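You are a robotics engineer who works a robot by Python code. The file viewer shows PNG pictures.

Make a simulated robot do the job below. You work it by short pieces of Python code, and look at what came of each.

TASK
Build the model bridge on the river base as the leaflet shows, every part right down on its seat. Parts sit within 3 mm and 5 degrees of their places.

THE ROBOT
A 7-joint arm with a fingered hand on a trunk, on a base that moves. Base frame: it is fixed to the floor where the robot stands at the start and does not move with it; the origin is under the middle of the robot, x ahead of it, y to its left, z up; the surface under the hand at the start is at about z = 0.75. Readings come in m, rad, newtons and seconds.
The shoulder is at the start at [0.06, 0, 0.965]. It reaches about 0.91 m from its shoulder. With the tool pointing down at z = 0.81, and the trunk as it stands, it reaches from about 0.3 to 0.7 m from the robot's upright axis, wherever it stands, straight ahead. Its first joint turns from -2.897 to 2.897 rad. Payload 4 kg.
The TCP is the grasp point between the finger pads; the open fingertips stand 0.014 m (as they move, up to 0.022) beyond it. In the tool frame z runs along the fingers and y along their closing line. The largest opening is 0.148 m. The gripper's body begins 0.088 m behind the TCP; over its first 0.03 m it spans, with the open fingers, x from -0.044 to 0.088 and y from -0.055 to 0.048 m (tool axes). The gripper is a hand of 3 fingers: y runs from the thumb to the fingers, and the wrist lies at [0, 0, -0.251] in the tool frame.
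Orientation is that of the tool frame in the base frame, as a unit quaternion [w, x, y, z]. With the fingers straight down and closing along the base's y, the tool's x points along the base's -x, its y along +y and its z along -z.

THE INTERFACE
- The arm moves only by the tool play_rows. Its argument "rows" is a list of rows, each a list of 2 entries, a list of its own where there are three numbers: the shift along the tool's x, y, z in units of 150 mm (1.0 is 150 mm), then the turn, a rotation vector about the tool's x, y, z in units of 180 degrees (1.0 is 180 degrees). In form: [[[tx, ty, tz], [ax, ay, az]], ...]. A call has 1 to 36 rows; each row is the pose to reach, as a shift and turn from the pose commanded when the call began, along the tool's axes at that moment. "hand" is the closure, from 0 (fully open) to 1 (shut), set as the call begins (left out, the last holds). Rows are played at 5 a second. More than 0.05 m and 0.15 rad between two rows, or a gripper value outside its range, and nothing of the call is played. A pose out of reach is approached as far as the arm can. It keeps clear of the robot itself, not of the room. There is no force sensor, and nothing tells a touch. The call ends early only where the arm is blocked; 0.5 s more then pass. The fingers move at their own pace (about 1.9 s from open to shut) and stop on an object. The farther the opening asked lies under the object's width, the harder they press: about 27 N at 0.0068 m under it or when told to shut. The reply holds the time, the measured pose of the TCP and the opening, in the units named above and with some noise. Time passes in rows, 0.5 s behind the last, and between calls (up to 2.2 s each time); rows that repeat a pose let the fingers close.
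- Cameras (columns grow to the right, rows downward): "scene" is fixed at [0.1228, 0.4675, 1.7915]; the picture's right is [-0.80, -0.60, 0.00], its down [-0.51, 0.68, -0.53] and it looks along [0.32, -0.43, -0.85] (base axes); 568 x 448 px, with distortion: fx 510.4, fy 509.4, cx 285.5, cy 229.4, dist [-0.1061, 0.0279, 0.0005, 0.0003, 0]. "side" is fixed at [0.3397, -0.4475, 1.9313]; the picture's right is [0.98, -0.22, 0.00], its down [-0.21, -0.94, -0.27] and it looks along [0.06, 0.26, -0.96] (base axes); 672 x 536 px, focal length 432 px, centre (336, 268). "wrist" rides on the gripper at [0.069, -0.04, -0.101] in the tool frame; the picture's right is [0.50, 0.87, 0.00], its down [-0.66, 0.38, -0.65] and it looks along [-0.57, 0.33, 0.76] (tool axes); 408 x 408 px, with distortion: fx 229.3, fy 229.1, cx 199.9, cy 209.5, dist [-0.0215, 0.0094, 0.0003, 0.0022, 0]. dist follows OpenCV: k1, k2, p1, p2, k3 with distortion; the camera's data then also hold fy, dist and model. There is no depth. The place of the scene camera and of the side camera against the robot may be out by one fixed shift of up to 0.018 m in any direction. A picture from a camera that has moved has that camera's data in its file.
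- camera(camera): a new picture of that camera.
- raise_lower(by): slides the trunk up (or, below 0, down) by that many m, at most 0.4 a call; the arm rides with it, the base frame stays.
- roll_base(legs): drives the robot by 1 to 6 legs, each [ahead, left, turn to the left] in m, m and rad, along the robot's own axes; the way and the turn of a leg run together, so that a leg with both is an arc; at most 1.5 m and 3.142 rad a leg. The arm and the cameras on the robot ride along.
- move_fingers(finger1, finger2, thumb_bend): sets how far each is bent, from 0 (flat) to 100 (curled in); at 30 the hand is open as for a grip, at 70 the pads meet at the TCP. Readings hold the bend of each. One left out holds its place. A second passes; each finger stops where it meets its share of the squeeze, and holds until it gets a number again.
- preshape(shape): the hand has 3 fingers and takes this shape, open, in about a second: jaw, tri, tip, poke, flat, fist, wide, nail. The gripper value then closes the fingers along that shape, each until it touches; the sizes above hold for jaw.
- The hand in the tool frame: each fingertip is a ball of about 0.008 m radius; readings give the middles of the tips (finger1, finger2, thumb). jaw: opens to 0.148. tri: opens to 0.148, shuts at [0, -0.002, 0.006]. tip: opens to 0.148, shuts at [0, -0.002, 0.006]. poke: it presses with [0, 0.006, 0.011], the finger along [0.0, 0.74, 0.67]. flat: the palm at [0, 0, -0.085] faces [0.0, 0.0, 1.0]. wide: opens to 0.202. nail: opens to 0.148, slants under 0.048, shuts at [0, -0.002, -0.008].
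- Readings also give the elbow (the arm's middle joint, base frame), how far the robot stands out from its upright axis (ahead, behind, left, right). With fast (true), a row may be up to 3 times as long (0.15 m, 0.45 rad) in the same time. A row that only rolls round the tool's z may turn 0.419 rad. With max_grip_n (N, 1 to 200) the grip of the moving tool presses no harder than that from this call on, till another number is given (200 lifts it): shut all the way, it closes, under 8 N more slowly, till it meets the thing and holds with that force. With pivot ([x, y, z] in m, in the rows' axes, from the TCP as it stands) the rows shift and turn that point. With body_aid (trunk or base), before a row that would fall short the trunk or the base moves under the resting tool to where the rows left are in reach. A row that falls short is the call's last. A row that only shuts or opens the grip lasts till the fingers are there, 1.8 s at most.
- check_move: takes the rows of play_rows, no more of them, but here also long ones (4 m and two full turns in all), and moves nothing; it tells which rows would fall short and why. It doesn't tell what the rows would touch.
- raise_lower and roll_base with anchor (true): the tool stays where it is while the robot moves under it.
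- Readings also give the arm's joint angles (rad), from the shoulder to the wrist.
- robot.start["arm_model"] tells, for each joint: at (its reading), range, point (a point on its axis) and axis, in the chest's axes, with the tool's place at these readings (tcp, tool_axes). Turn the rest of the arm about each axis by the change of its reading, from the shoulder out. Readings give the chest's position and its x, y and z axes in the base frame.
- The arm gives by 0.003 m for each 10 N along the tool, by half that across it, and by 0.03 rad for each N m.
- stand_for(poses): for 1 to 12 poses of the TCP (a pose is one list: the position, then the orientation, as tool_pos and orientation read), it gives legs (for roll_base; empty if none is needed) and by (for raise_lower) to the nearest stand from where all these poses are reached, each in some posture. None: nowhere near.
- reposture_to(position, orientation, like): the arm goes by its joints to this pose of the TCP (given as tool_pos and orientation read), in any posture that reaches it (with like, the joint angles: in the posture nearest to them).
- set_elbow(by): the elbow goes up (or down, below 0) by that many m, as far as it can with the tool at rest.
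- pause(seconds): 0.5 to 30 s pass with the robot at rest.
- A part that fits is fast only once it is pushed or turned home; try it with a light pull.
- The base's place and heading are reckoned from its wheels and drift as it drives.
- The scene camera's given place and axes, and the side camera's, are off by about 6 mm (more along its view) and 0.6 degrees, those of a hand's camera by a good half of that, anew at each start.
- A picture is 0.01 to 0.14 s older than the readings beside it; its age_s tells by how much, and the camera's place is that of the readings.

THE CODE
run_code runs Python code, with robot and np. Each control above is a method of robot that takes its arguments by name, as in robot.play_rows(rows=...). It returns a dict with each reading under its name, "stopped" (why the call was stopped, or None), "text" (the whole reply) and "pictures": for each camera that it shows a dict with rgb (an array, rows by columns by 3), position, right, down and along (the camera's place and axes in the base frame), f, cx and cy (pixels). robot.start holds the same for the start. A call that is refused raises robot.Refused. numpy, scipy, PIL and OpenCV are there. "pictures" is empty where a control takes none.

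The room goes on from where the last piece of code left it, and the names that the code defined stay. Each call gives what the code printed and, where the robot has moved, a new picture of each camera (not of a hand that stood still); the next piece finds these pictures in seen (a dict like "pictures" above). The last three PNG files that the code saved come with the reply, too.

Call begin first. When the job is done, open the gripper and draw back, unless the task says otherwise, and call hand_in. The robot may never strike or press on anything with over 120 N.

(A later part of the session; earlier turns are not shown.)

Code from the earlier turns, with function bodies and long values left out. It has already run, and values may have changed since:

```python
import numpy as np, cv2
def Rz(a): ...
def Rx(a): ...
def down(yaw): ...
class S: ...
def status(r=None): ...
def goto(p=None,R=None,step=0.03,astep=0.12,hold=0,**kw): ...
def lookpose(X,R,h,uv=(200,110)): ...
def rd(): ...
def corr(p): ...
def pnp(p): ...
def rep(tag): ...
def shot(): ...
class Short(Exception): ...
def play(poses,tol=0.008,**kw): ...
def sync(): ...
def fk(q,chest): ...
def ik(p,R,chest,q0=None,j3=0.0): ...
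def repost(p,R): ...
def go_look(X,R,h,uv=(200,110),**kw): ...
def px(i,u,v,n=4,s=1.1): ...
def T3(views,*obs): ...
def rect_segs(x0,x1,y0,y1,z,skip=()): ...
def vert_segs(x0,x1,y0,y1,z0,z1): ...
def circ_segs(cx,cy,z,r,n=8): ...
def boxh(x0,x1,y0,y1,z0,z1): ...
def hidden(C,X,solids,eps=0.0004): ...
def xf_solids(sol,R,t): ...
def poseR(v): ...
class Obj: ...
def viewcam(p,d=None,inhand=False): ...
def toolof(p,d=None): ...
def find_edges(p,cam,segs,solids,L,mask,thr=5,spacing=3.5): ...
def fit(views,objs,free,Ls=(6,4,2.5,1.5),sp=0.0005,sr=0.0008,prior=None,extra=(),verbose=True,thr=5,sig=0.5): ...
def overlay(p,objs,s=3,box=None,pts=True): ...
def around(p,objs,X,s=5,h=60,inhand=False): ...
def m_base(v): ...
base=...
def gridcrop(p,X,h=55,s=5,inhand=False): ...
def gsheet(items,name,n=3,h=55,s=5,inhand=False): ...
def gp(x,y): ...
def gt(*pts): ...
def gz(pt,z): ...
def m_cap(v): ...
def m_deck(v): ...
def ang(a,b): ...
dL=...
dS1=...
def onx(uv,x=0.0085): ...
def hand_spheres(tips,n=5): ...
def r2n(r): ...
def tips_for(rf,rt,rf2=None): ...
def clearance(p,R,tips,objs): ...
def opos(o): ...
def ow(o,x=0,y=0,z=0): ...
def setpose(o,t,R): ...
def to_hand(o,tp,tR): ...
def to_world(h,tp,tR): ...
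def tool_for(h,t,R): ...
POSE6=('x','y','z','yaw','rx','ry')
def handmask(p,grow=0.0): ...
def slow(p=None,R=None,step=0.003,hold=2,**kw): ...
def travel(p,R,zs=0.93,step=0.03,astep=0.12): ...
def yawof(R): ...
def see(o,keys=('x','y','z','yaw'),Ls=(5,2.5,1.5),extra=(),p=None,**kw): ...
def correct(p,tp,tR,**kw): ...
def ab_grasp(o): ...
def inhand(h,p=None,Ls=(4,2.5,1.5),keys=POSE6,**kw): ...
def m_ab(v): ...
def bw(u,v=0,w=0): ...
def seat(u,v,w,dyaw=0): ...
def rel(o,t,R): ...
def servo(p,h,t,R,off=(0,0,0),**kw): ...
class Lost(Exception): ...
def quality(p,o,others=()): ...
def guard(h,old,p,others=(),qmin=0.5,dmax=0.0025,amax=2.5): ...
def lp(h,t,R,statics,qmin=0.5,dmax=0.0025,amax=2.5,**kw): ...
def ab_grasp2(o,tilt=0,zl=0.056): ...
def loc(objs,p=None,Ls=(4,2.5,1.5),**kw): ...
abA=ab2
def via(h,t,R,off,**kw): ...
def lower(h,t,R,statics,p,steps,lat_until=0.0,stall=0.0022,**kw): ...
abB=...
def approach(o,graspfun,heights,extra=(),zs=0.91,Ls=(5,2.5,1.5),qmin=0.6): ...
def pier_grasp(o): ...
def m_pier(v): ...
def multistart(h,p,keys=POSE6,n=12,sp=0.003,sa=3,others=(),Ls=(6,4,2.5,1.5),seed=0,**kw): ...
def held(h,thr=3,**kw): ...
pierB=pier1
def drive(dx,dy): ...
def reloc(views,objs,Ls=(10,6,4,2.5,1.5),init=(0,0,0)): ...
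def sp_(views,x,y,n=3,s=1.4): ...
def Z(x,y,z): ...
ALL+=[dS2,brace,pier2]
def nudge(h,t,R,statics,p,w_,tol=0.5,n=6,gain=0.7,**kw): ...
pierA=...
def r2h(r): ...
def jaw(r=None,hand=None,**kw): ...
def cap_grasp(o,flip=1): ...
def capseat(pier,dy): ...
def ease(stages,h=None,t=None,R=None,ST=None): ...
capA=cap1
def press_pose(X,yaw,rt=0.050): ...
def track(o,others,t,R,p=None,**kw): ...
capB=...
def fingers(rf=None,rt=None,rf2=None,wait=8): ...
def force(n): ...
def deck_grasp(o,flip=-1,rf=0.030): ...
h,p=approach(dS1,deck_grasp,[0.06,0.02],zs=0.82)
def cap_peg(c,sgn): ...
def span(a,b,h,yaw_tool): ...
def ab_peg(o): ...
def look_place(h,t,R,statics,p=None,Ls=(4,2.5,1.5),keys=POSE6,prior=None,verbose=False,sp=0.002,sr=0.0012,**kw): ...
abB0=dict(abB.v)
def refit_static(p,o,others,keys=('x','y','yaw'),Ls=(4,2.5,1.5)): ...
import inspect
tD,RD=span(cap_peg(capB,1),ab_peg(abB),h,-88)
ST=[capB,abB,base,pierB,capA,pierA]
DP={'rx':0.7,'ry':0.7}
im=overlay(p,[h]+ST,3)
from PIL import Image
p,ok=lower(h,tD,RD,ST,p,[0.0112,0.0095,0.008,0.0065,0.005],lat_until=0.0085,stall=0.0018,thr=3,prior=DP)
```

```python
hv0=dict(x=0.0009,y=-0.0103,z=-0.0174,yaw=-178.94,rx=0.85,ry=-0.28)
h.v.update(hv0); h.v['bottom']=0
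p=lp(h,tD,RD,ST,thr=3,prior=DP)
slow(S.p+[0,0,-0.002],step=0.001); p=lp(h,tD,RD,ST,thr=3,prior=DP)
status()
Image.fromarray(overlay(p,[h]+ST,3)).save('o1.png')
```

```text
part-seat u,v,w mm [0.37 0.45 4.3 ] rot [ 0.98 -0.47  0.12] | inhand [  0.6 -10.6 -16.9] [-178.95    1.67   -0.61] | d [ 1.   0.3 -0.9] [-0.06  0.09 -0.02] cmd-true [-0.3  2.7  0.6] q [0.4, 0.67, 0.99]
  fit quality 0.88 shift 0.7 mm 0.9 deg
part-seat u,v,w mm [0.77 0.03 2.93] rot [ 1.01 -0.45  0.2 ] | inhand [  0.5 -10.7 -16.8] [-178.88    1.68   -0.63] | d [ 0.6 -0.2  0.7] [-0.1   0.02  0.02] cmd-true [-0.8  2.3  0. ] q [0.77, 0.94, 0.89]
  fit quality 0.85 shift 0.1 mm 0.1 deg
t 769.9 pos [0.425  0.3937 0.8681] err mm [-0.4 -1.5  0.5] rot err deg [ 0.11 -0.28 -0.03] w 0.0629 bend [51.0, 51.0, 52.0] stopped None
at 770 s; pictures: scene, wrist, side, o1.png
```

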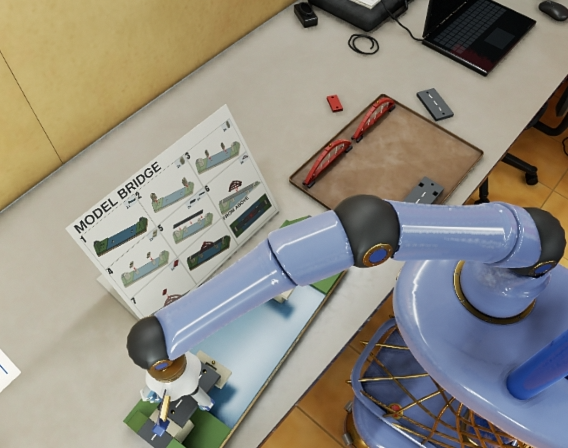

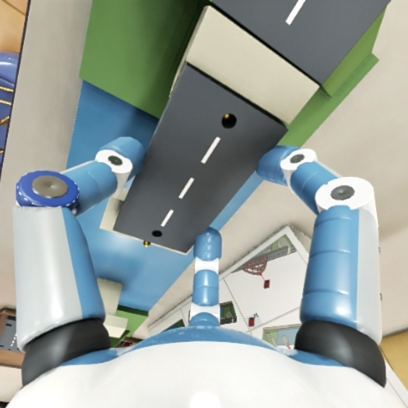

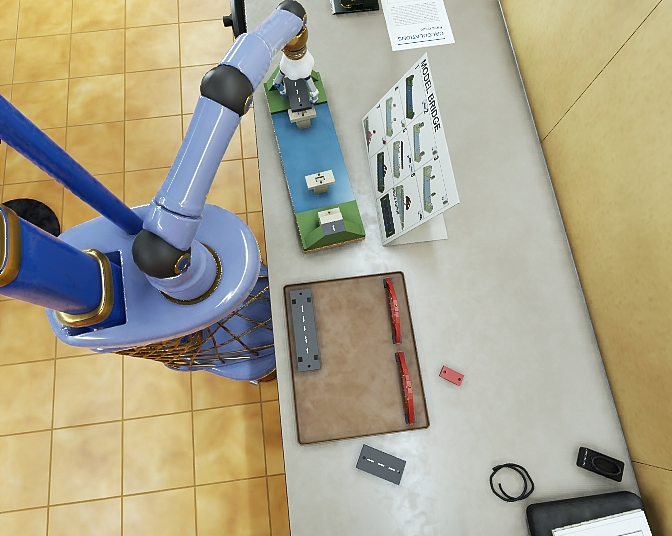

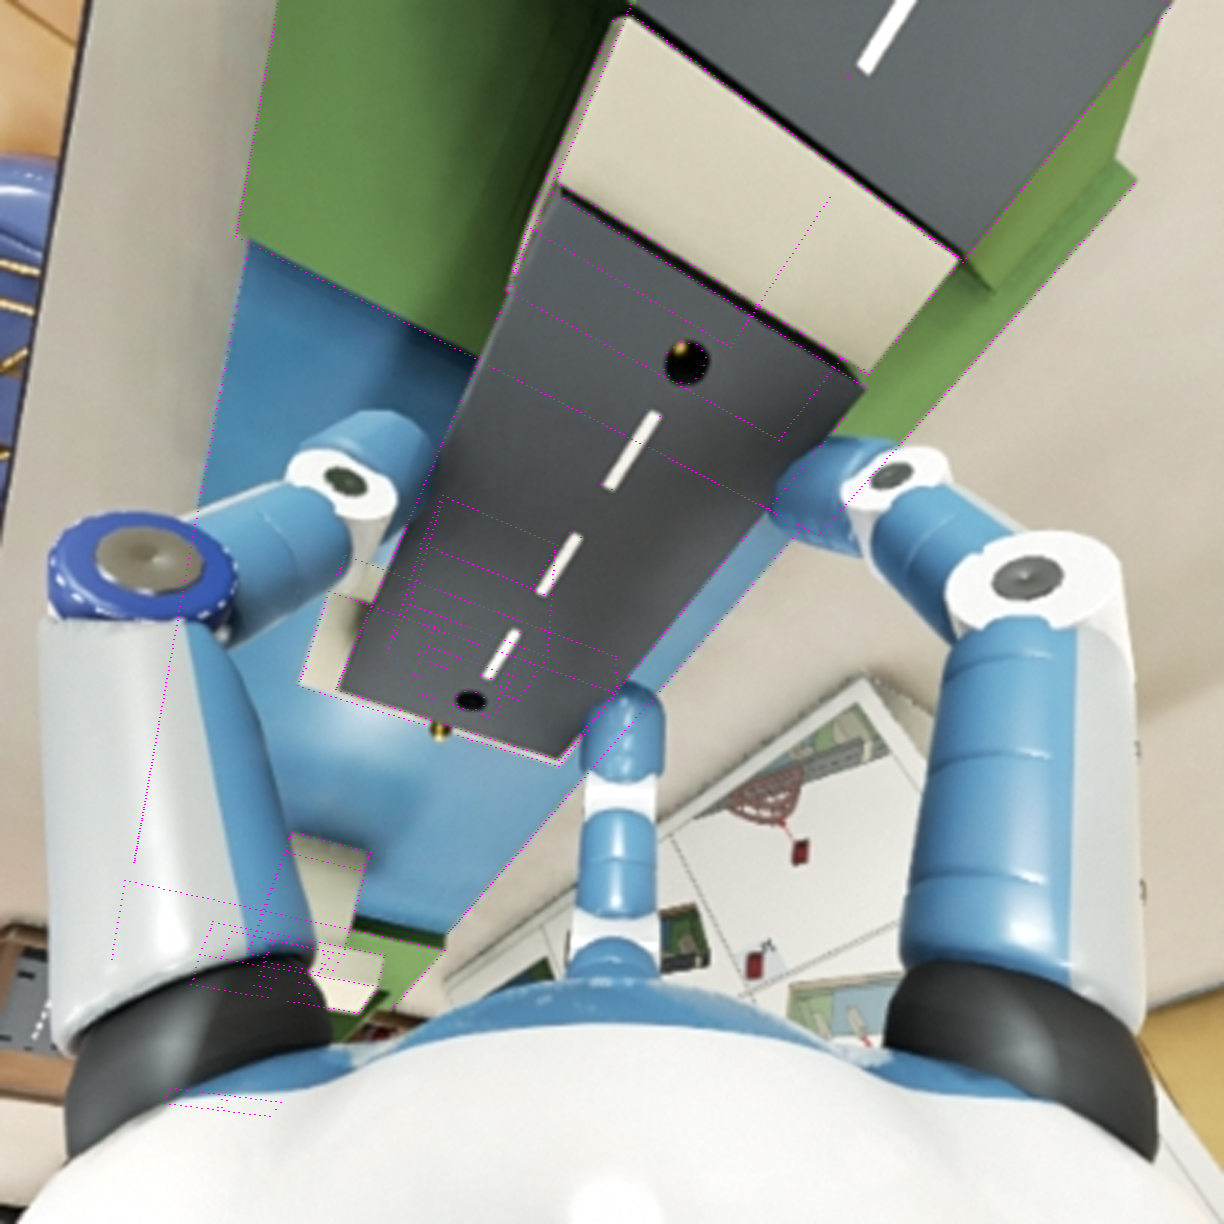

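```python
slow(S.p+[0,0,-0.0016],step=0.0008); p=lp(h,tD,RD,ST,thr=3,prior=DP)
status()
Image.fromarray(overlay(p,[h]+ST,3)).save('o1.png')
```

```text
part-seat u,v,w mm [ 0.87 -0.24  0.77] rot [ 0.41 -0.54  0.29] | inhand [  0.6 -10.5 -16.7] [-178.75    1.37   -0.76] | d [-0.1 -0.   0.1] [ 0.   -0.13 -0.04] cmd-true [-0.8  2.1  0.7] q [0.59, 0.9, 0.69]
  fit quality 0.89 shift 0.2 mm 0.4 deg
t 770.8 pos [0.4256 0.3931 0.8657] err mm [ 0.2 -2.1 -0.3] rot err deg [ 0.11 -0.28 -0.03] w 0.0629 bend [51.0, 51.0, 52.0] stopped None
at 771 s; pictures: scene, wrist, side, o1.png
```

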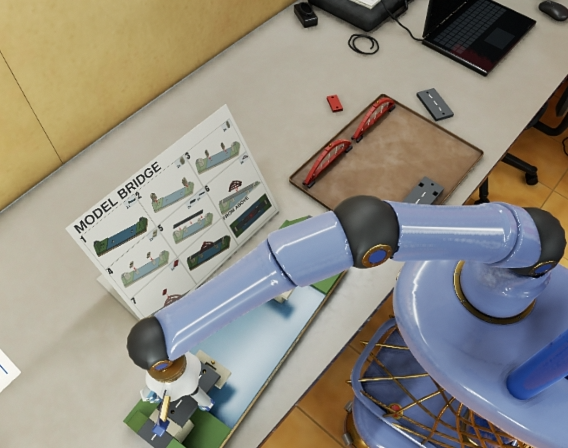

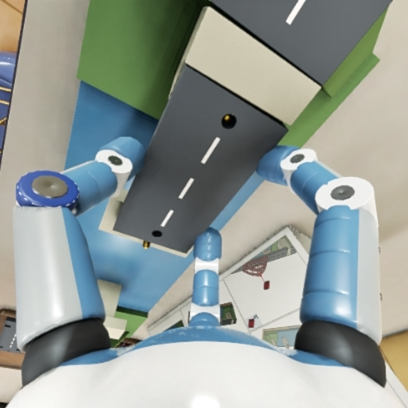

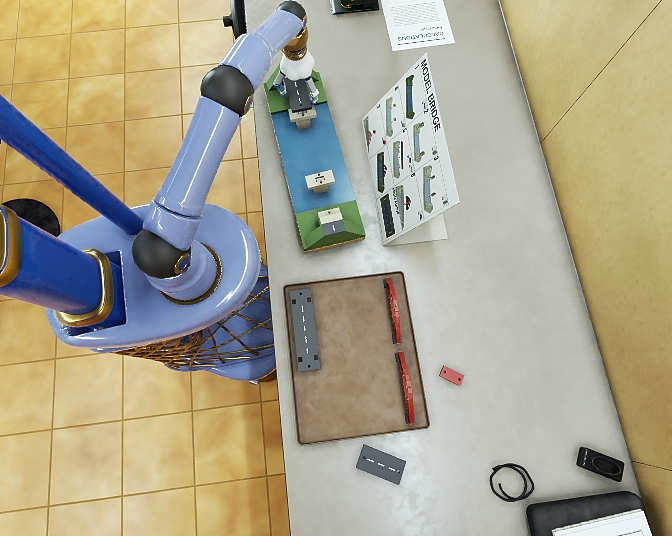

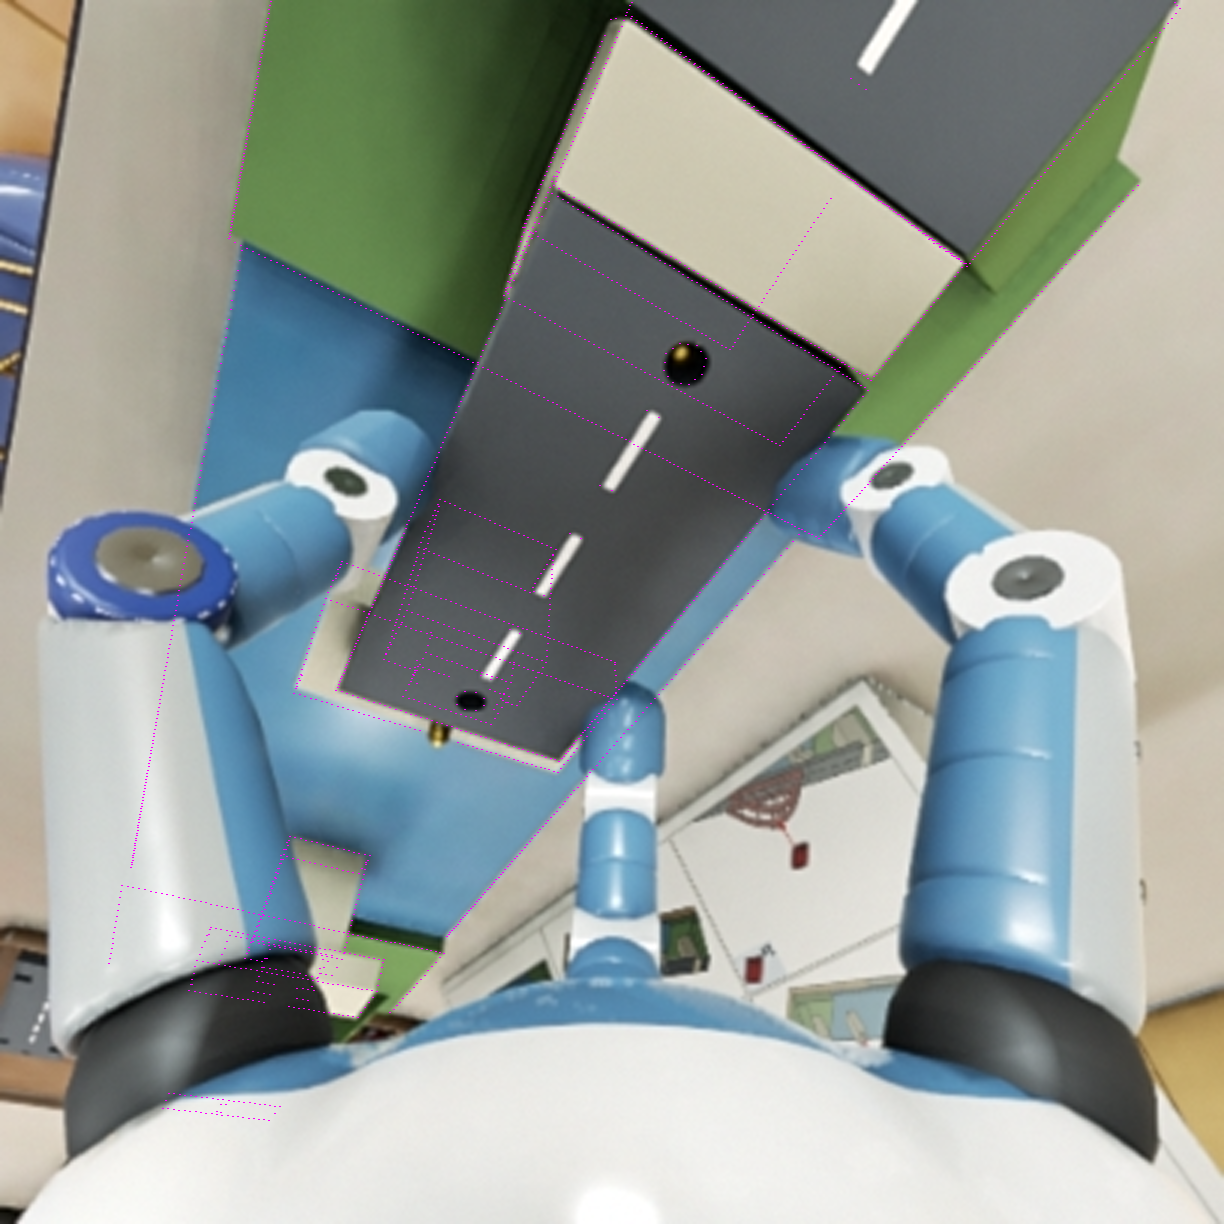

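```python
force(2); robot.pause(seconds=1.5); rd()
print(np.round(np.array(S.last['fingertips'])*1000,1))
fingers(None,0.056)
p=shot(); a=overlay(p,ST,2)
slow(S.p+[0,0,0.0015],step=0.0008)
fingers(0.042,0.056)
p=shot(); b=overlay(p,ST,2)
Image.fromarray(np.hstack([a,b])).save('o1.png')
```

```text
[[ 34.1  26.1   8.1]
 [-34.2  27.1   7.2]
 [ -0.4 -44.5   7.2]]
fingers r mm [42.6 43.7 60. ] z [8.1 7.2 6.7] bend [51.0, 51.0, 44.0] waited 4
fingers r mm [46.  45.9 56.9] z [8.1 6.9 7.8] bend [49.0, 50.0, 45.0] waited 3
at 780 s; pictures: scene, wrist, side, o1.png
```

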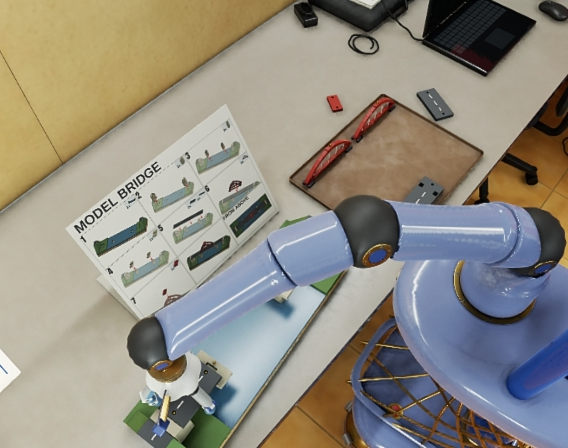

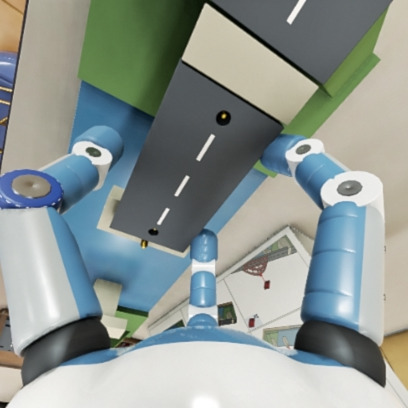

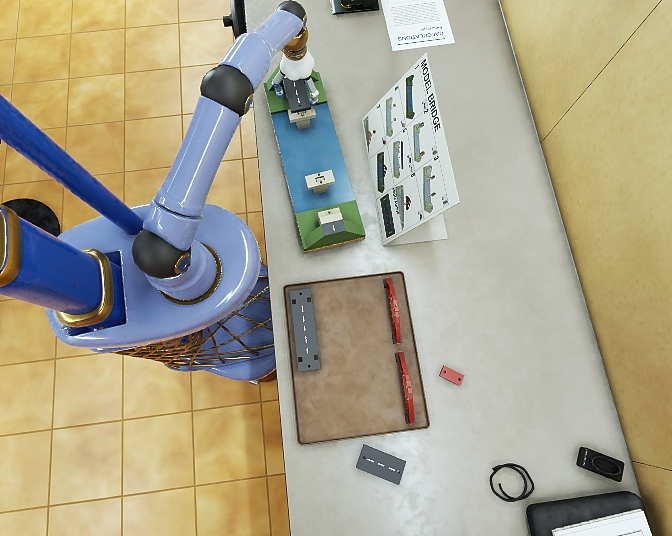

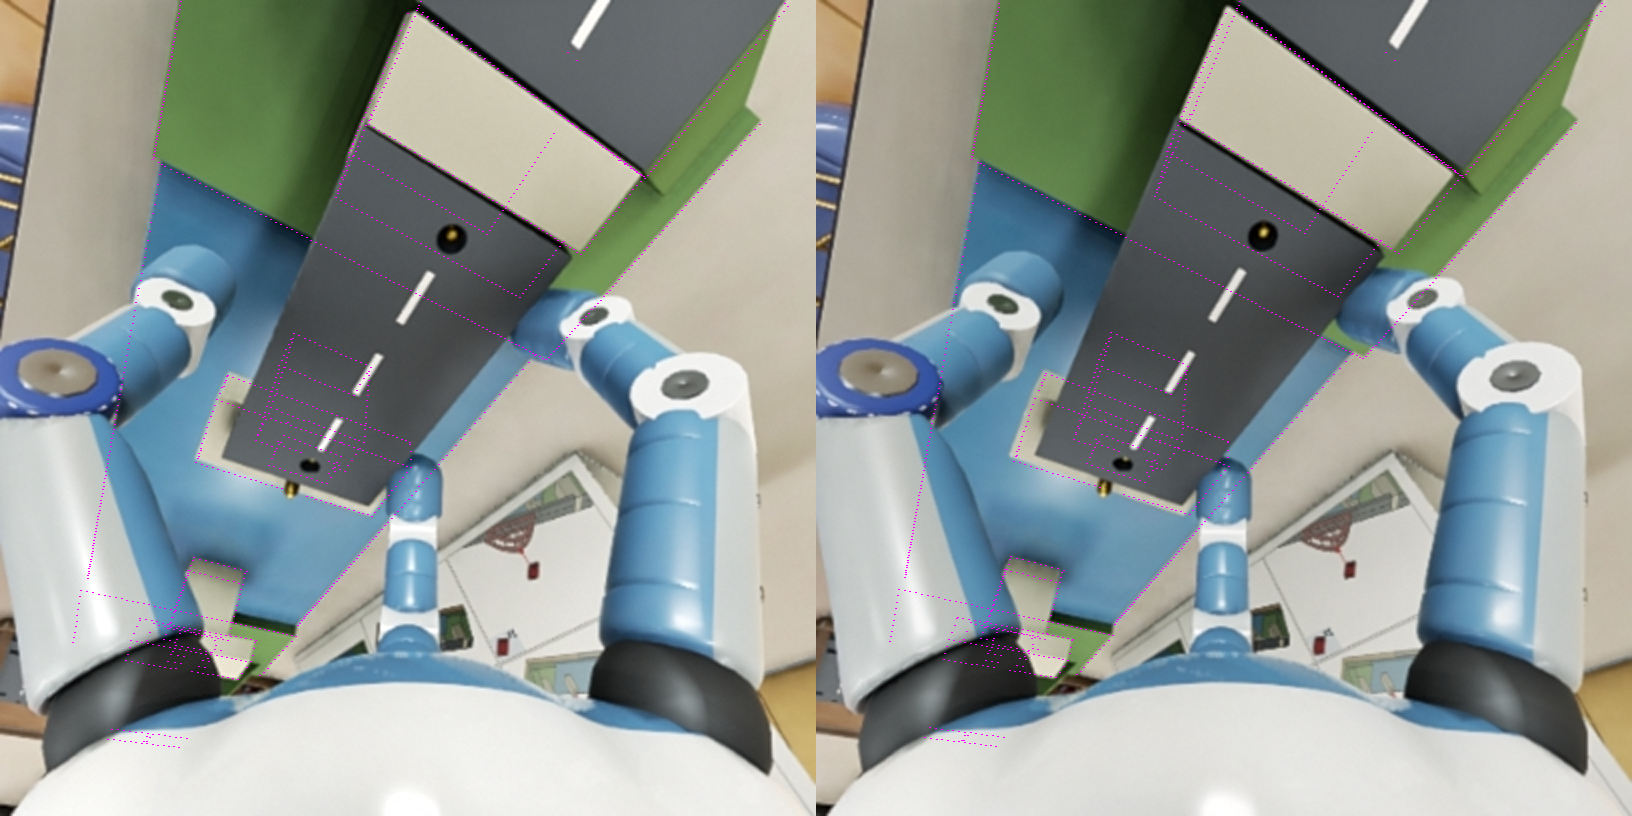

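```python
fingers(0.058,0.056)
print(np.round(np.array(S.last['fingertips'])*1000,1))
p=shot(); a=overlay(p,ST,3)
Image.fromarray(a).save('o1.png')
```

```text
fingers r mm [57.3 57.4 55.7] z [6.5 6.4 5.9] bend [43.0, 43.0, 44.0] waited 4
[[ 49.9  28.1   6.5]
 [-49.6  28.8   6.4]
 [  0.2 -55.7   5.9]]
at 783 s; pictures: scene, wrist, side, o1.png
```

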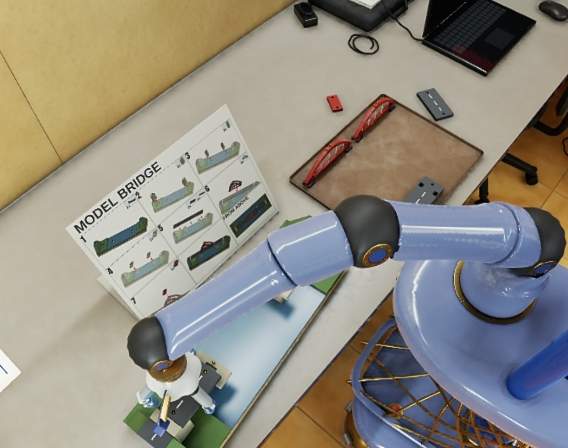

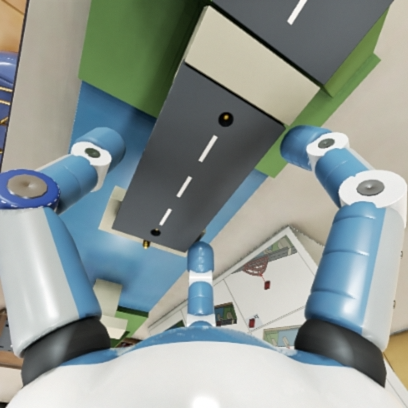

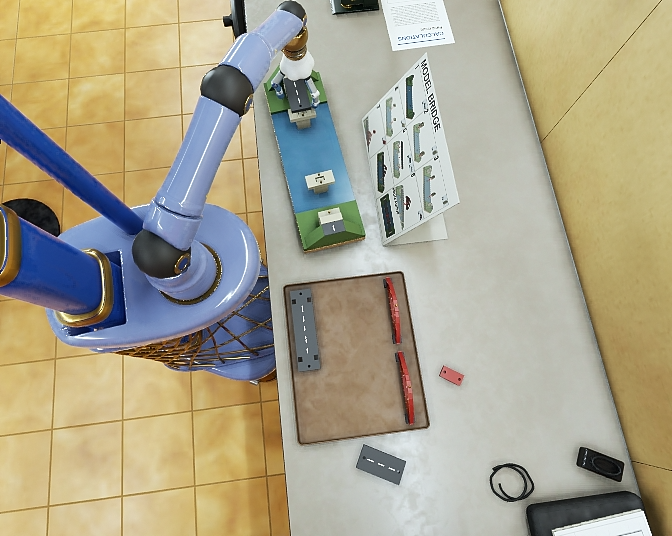

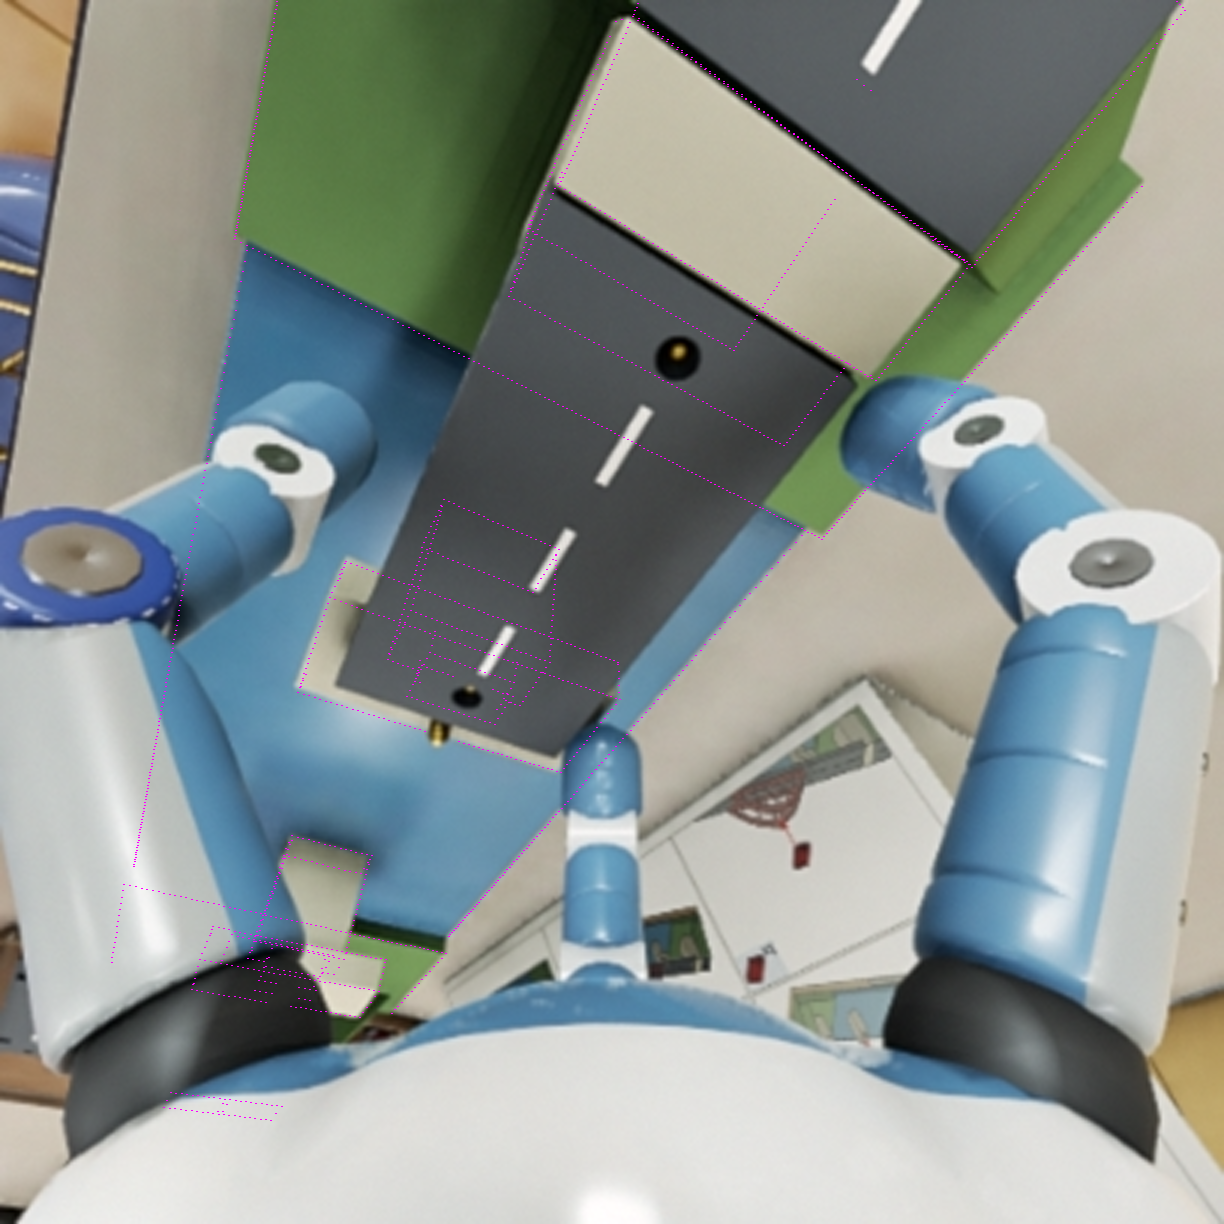

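```python
force(9)
slow(S.p+[0,0,0.02],step=0.002)
goto(S.p+[0,0,0.03],S.R,step=0.006,hold=2)
setpose(dS1,tD,RD); dS1.v['bottom']=1
if dS1 not in ALL: ALL.append(dS1)
fingers(0.075,0.075)
pa=shot()
goto(S.p+[0.0,-0.06,0.03],down(-60),step=0.012,hold=3); pb=shot()
goto(S.p+[0.0,0.0,0.0],down(-120),step=0.012,hold=3); pc=shot()
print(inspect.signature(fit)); 
V=[pa,pb,pc]
fit(V,[base,abB,pierB,capB,dS1,capA,pierA],[(o,k) for o in (dS1,abB,capB) for k in POSE6],Ls=(4,2.5,1.5),thr=3)
def uvw(o): 
    return (Rz(base.v['yaw']).T@(opos(o)-opos(base))*1000).round(1), round((o.v['yaw']-base.v['yaw']+90)%180-90,2), round(o.v.get('rx',0),2), round(o.v.get('ry',0),2)
for o in (dS1,abB,capB,pierB,abA,capA,pierA): print(o.name,uvw(o))
Image.fromarray(np.hstack([overlay(q,[base,abB,capB,dS1],2) for q in V[1:]])).save('o1.png')
```

```text
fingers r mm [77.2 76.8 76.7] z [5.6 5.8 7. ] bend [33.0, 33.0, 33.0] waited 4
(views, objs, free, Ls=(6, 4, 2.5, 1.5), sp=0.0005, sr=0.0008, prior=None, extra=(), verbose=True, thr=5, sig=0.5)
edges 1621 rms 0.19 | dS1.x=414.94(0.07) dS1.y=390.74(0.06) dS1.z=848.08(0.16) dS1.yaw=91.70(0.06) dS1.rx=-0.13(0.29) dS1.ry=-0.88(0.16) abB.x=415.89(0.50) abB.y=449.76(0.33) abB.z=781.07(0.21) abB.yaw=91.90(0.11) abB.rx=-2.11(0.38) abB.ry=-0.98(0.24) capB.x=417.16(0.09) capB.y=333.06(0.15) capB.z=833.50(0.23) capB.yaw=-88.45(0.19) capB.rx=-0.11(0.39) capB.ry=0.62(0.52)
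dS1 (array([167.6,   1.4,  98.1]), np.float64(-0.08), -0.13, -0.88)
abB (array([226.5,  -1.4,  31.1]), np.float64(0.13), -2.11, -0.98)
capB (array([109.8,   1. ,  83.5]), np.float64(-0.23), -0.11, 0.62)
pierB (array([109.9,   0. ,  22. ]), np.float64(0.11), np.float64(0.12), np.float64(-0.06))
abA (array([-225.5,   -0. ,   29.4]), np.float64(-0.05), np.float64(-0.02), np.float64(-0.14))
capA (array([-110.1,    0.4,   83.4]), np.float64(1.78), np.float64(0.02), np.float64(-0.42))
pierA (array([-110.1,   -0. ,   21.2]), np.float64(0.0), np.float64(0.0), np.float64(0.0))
at 795 s; pictures: scene, wrist, side, o1.png
```

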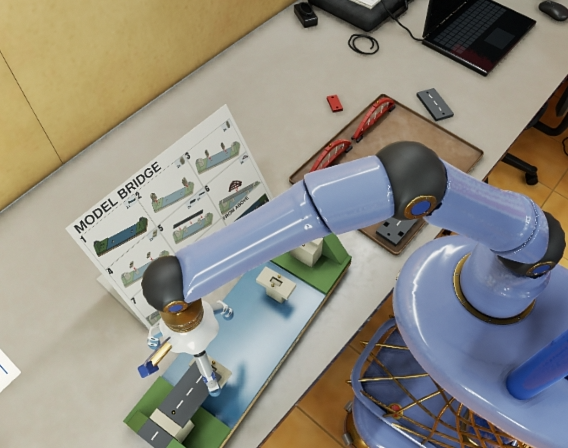

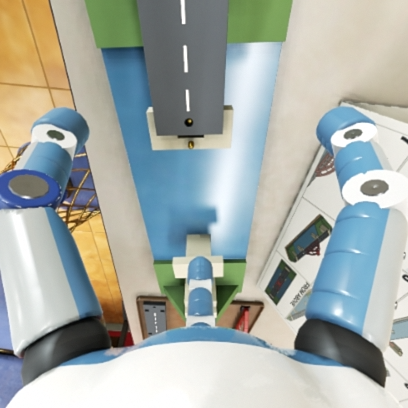

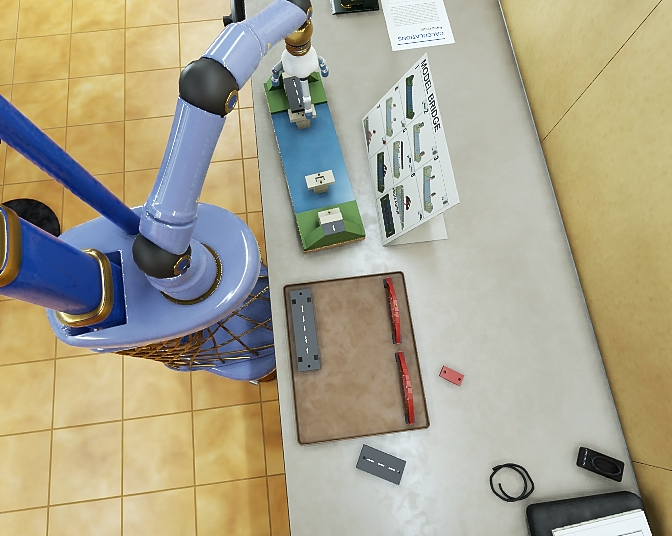

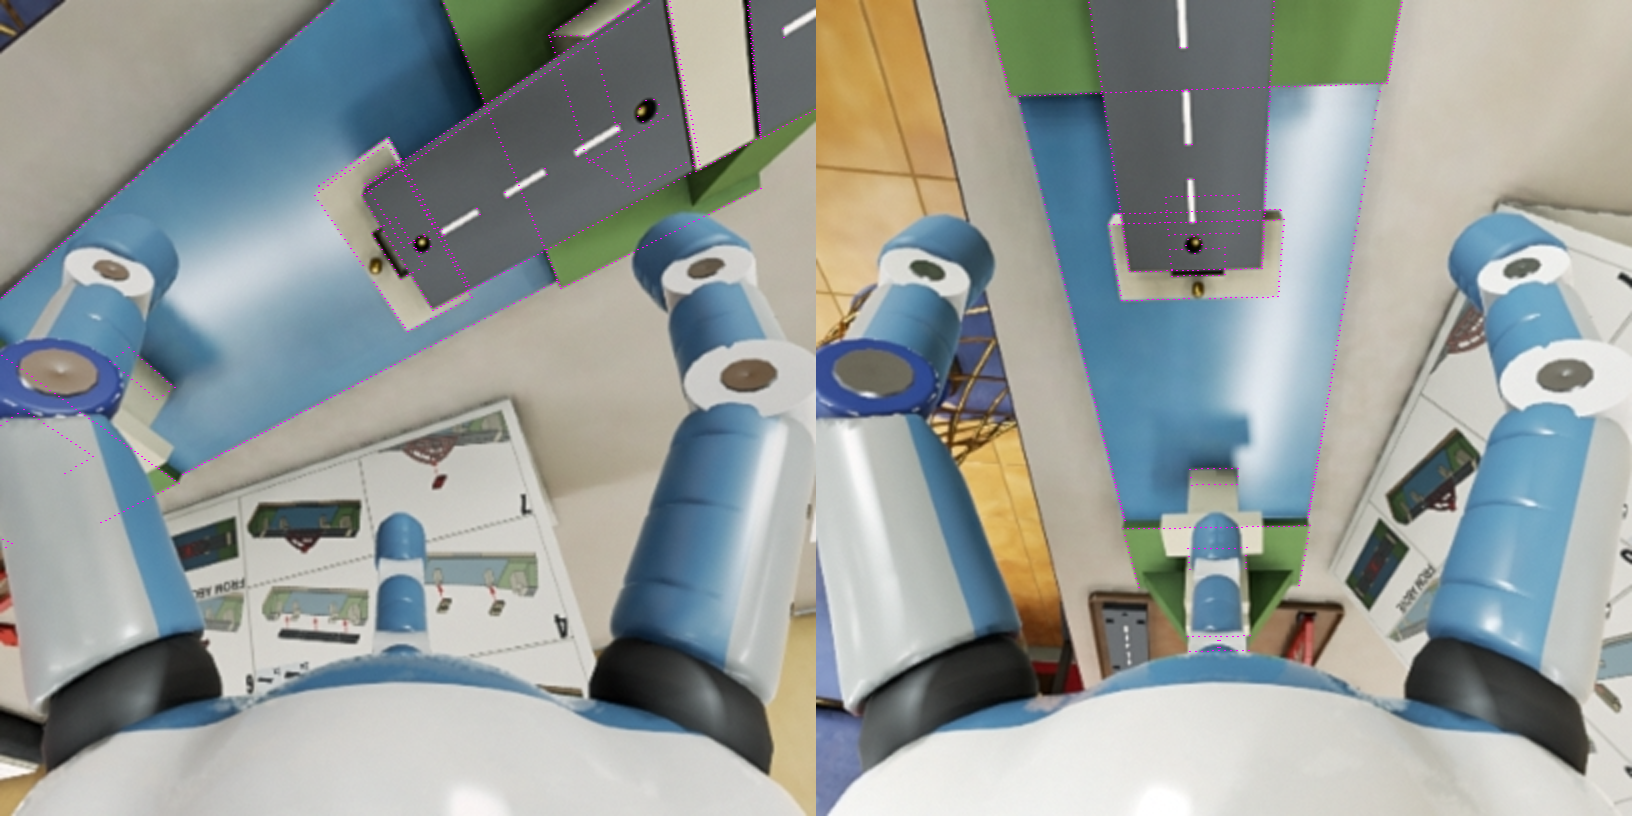

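```python
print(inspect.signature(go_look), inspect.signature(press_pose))
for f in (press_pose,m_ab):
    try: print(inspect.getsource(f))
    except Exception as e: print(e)
print(abB.v, abB0 if isinstance(abB0,dict) else abB0.v)
X=bw(0.225,0,0.09)
def chk(p_,R_):
    # rows for check_move
    d=S.R.T@(p_-S.p)/0.15
    from scipy.spatial.transform import Rotation as Ro
    a=Ro.from_matrix(S.R.T@R_).as_rotvec()/np.pi
    return robot.check_move(rows=[[list(map(float,d)),list(map(float,a))]])['text']
for y in (-150,-180,-30,0):
    R=down(y); 
    print(y, lookpose(X,R,0.17) if True else None)
print(S.last['joints'] if 'joints' in S.last else S.last.keys())
```

```text
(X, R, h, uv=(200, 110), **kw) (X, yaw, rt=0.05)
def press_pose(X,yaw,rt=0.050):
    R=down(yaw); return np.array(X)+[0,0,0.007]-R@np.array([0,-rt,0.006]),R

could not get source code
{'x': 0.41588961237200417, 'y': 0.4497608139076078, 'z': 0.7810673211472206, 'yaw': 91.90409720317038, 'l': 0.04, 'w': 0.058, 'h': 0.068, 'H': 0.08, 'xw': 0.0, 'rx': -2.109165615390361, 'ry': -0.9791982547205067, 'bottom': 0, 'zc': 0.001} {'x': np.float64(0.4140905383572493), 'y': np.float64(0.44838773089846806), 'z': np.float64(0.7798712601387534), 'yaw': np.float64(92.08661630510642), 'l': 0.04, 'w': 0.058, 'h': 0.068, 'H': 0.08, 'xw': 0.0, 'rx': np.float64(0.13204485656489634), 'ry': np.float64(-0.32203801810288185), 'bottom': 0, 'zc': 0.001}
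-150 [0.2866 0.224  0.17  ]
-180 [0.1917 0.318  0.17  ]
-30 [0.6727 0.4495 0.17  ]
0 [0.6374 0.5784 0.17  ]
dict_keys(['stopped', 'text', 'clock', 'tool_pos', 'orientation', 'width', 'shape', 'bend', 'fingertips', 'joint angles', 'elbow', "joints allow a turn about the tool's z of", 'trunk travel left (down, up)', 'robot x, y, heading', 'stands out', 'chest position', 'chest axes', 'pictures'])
at 795 s; pictures: none, as the robot has not moved
```

```python
X=bw(0.225,0,0.07)
for y,hh in ((-30,0.90),(10,0.91),(-185,0.91)):
    R=down(y); pp=lookpose(X,R,hh,(200,150)); print(y,pp, np.hypot(pp[0]-0.057,pp[1]+0.098), clearance(pp,R,tips_for(0.075,0.075),ALL))
```

```text
-30 [0.4048 0.4479 0.9   ] 0.6472849690862994 {'base': np.float64(26.4), 'abA': np.float64(361.8), 'abB': np.float64(41.2), 'pierB': np.float64(69.9), 'dL': np.float64(555.8), 'dS2': np.float64(972.7), 'brace': np.float64(874.2), 'pierA': np.float64(261.6), 'capA': np.float64(250.8), 'capB': np.float64(49.7), 'dS1': np.float64(30.6)}
10 [0.4035 0.4385 0.91  ] 0.6386501500187927 {'base': np.float64(36.4), 'abA': np.float64(343.1), 'abB': np.float64(40.9), 'pierB': np.float64(57.3), 'dL': np.float64(545.6), 'dS2': np.float64(956.2), 'brace': np.float64(844.4), 'pierA': np.float64(243.4), 'capA': np.float64(231.7), 'capB': np.float64(41.5), 'dS1': np.float64(36.0)}
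-185 [0.4278 0.4547 0.91  ] 0.6655524786159775 {'base': np.float64(36.4), 'abA': np.float64(389.8), 'abB': np.float64(47.6), 'pierB': np.float64(101.9), 'dL': np.float64(596.2), 'dS2': 1000, 'brace': np.float64(873.8), 'pierA': np.float64(291.4), 'capA': np.float64(276.9), 'capB': np.float64(80.8), 'dS1': np.float64(41.9)}
at 795 s; pictures: none, as the robot has not moved
```

```python
V2=[]
for y,hh,uv in ((-30,0.905,(200,215)),(15,0.905,(230,200))):
    R=down(y); pp=lookpose(X,R,hh,uv); print(pp,np.hypot(pp[0]-0.057,pp[1]+0.098))
    travel(pp,R,0.93); goto(hold=2); V2.append(shot())
fit(V+V2,[base,abB,pierB,capB,dS1,capA,pierA],[(o,k) for o in (dS1,abB,capB) for k in POSE6],Ls=(4,2.5,1.5),thr=3,sp=0.001)
for o in (dS1,abB,capB): print(o.name,uvw(o))
Image.fromarray(overlay(V2[0],[base,abB,capB,dS1],3)).save('o1.png')
Image.fromarray(overlay(V2[1],[base,abB,capB,dS1],3)).save('o2.png')
```

```text
[0.3253 0.4478 0.905 ] 0.6081842456566925
[0.3886 0.3777 0.905 ] 0.579869645748924
edges 2565 rms 0.215 | dS1.x=415.10(0.06) dS1.y=390.61(0.05) dS1.z=847.61(0.10) dS1.yaw=91.63(0.05) dS1.rx=0.28(0.16) dS1.ry=-0.43(0.09) abB.x=414.36(0.22) abB.y=448.52(0.23) abB.z=778.92(0.13) abB.yaw=92.00(0.10) abB.rx=0.07(0.18) abB.ry=-0.20(0.17) capB.x=417.24(0.08) capB.y=333.02(0.08) capB.z=833.54(0.14) capB.yaw=-88.52(0.10) capB.rx=-0.68(0.22) capB.ry=0.03(0.30)
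dS1 (array([167.4,   1.2,  97.6]), np.float64(-0.15), 0.28, -0.43)
abB (array([225.3,   0.2,  28.9]), np.float64(0.22), 0.07, -0.2)
capB (array([109.8,   0.9,  83.5]), np.float64(-0.3), -0.68, 0.03)
at 802 s; pictures: scene, wrist, side, o1.png, o2.png
```

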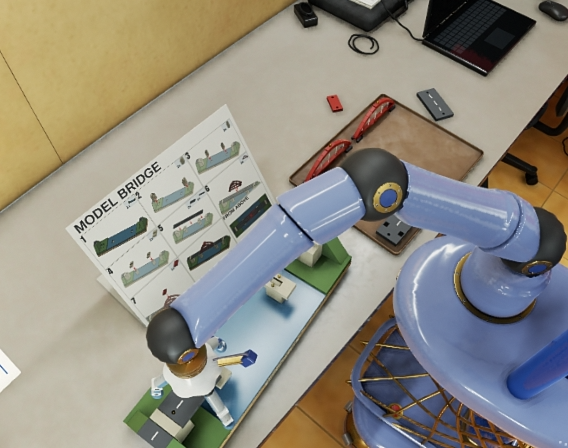

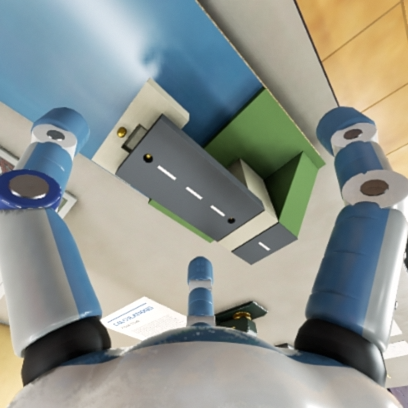

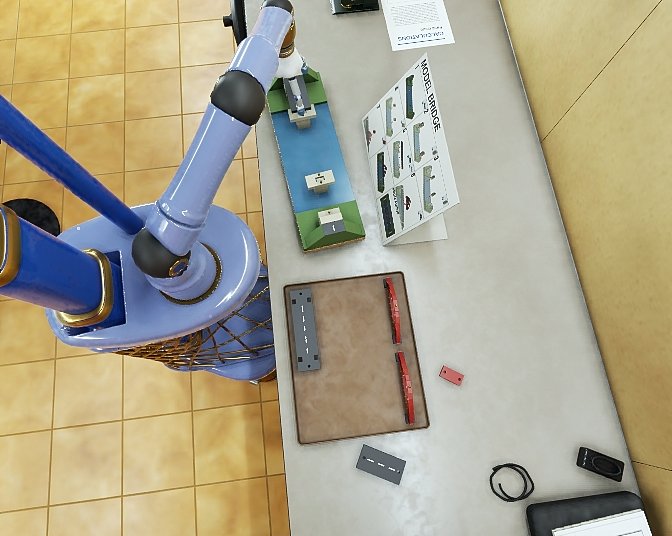

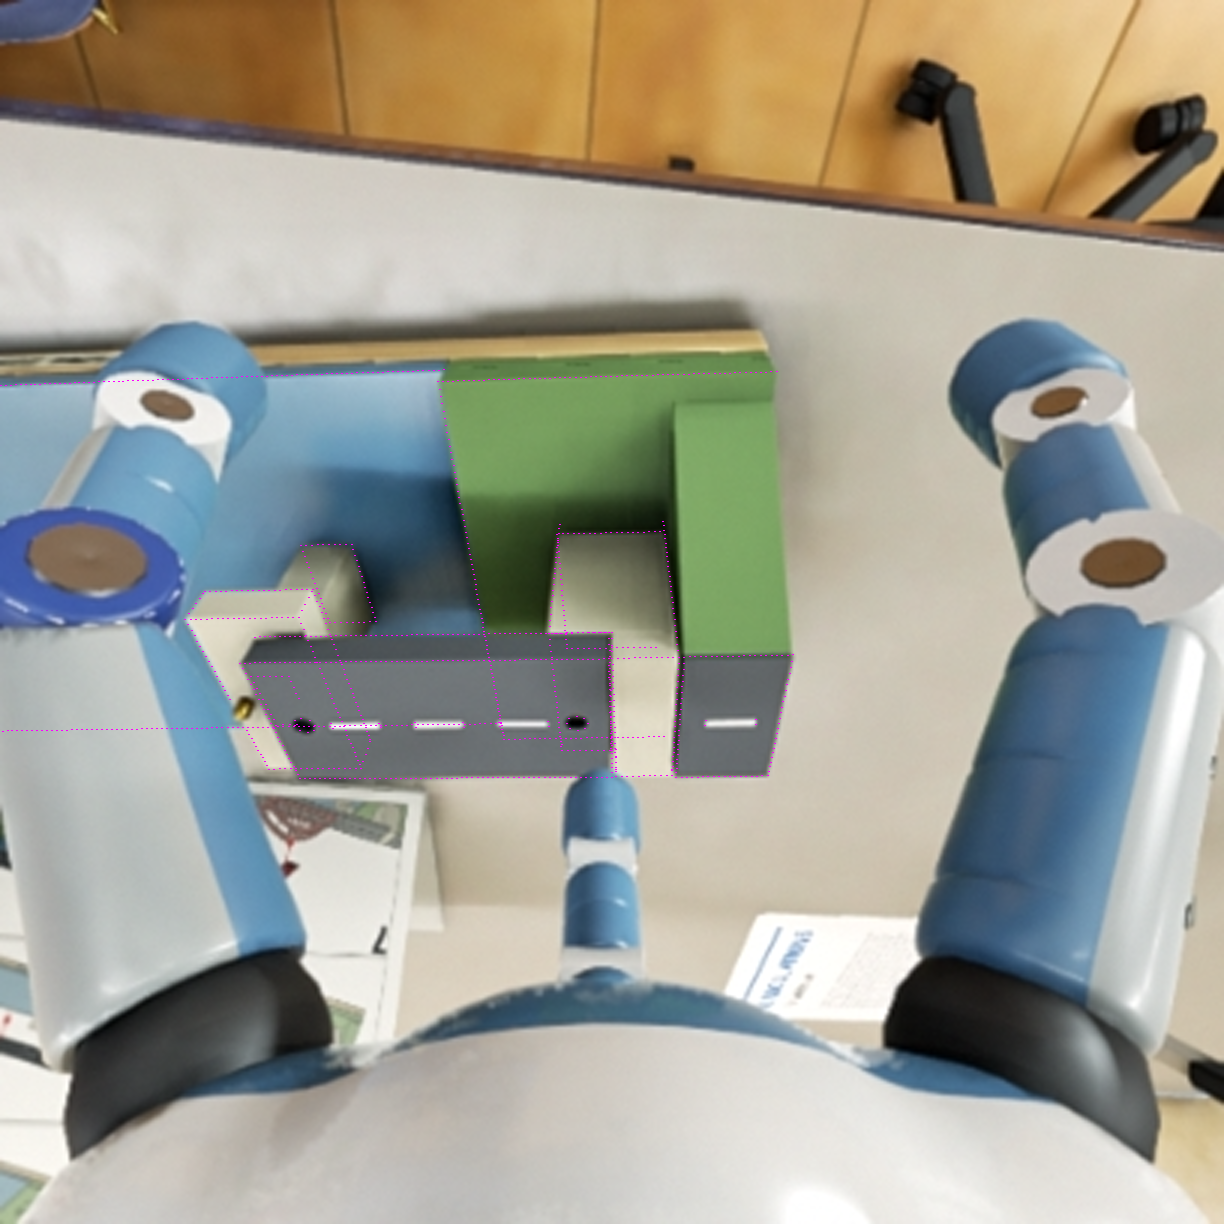

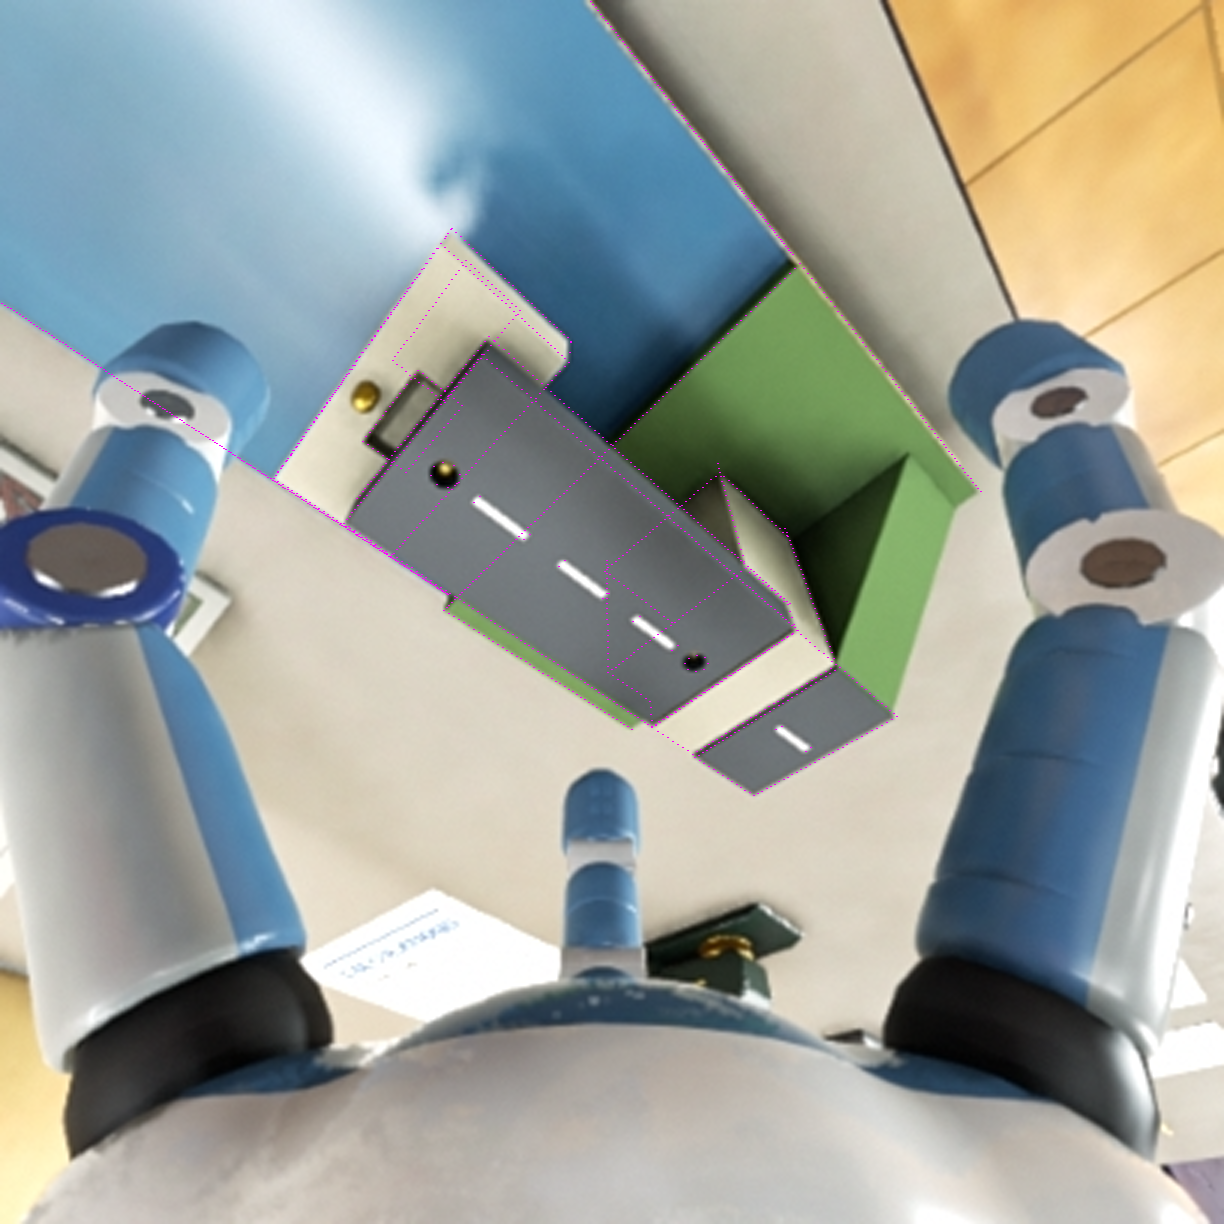

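```python
dS1.v['bottom']=1
print(dL.v)
X=opos(dL)
goto(S.p+[0,0,0.05],S.R,step=0.015)
print(S.last['joint angles'], yawof(S.R))
R=down(-95)
travel(np.array([0.40,0.10,0.96]),down(-60),0.96)
travel(np.array([0.33,-0.27,0.90]),R,0.96); goto(hold=2)
pa=shot(); print(S.last['joint angles'])
Image.fromarray(overlay(pa,[dL],3)).save('o1.png')
```

```text
{'x': np.float64(0.30050867305806195), 'y': np.float64(-0.2713763854214219), 'z': np.float64(0.7529999999999999), 'yaw': np.float64(84.7921944361542), 'l': 0.21713729199146975, 'w': 0.058, 'h': 0.012, 'hx': 0.09774439980867022, 'hr': 0.003307161297053551, 'sx': 0.07779937888434674, 'sy': 0.020921807799555405, 'sl': 0.012805129674053718, 'sw': 0.010794690337279816, 'nd': 5, 'dp': 0.028, 'rx': np.float64(0.0), 'ry': np.float64(0.0)}
[-0.616, 0.878, 0.648, 1.173, -0.51, 1.244, -0.59] 15.000000000000002
[0.496, 0.239, -0.073, 2.33, 0.028, 0.569, -0.501]
at 811 s; pictures: scene, wrist, side, o1.png
```

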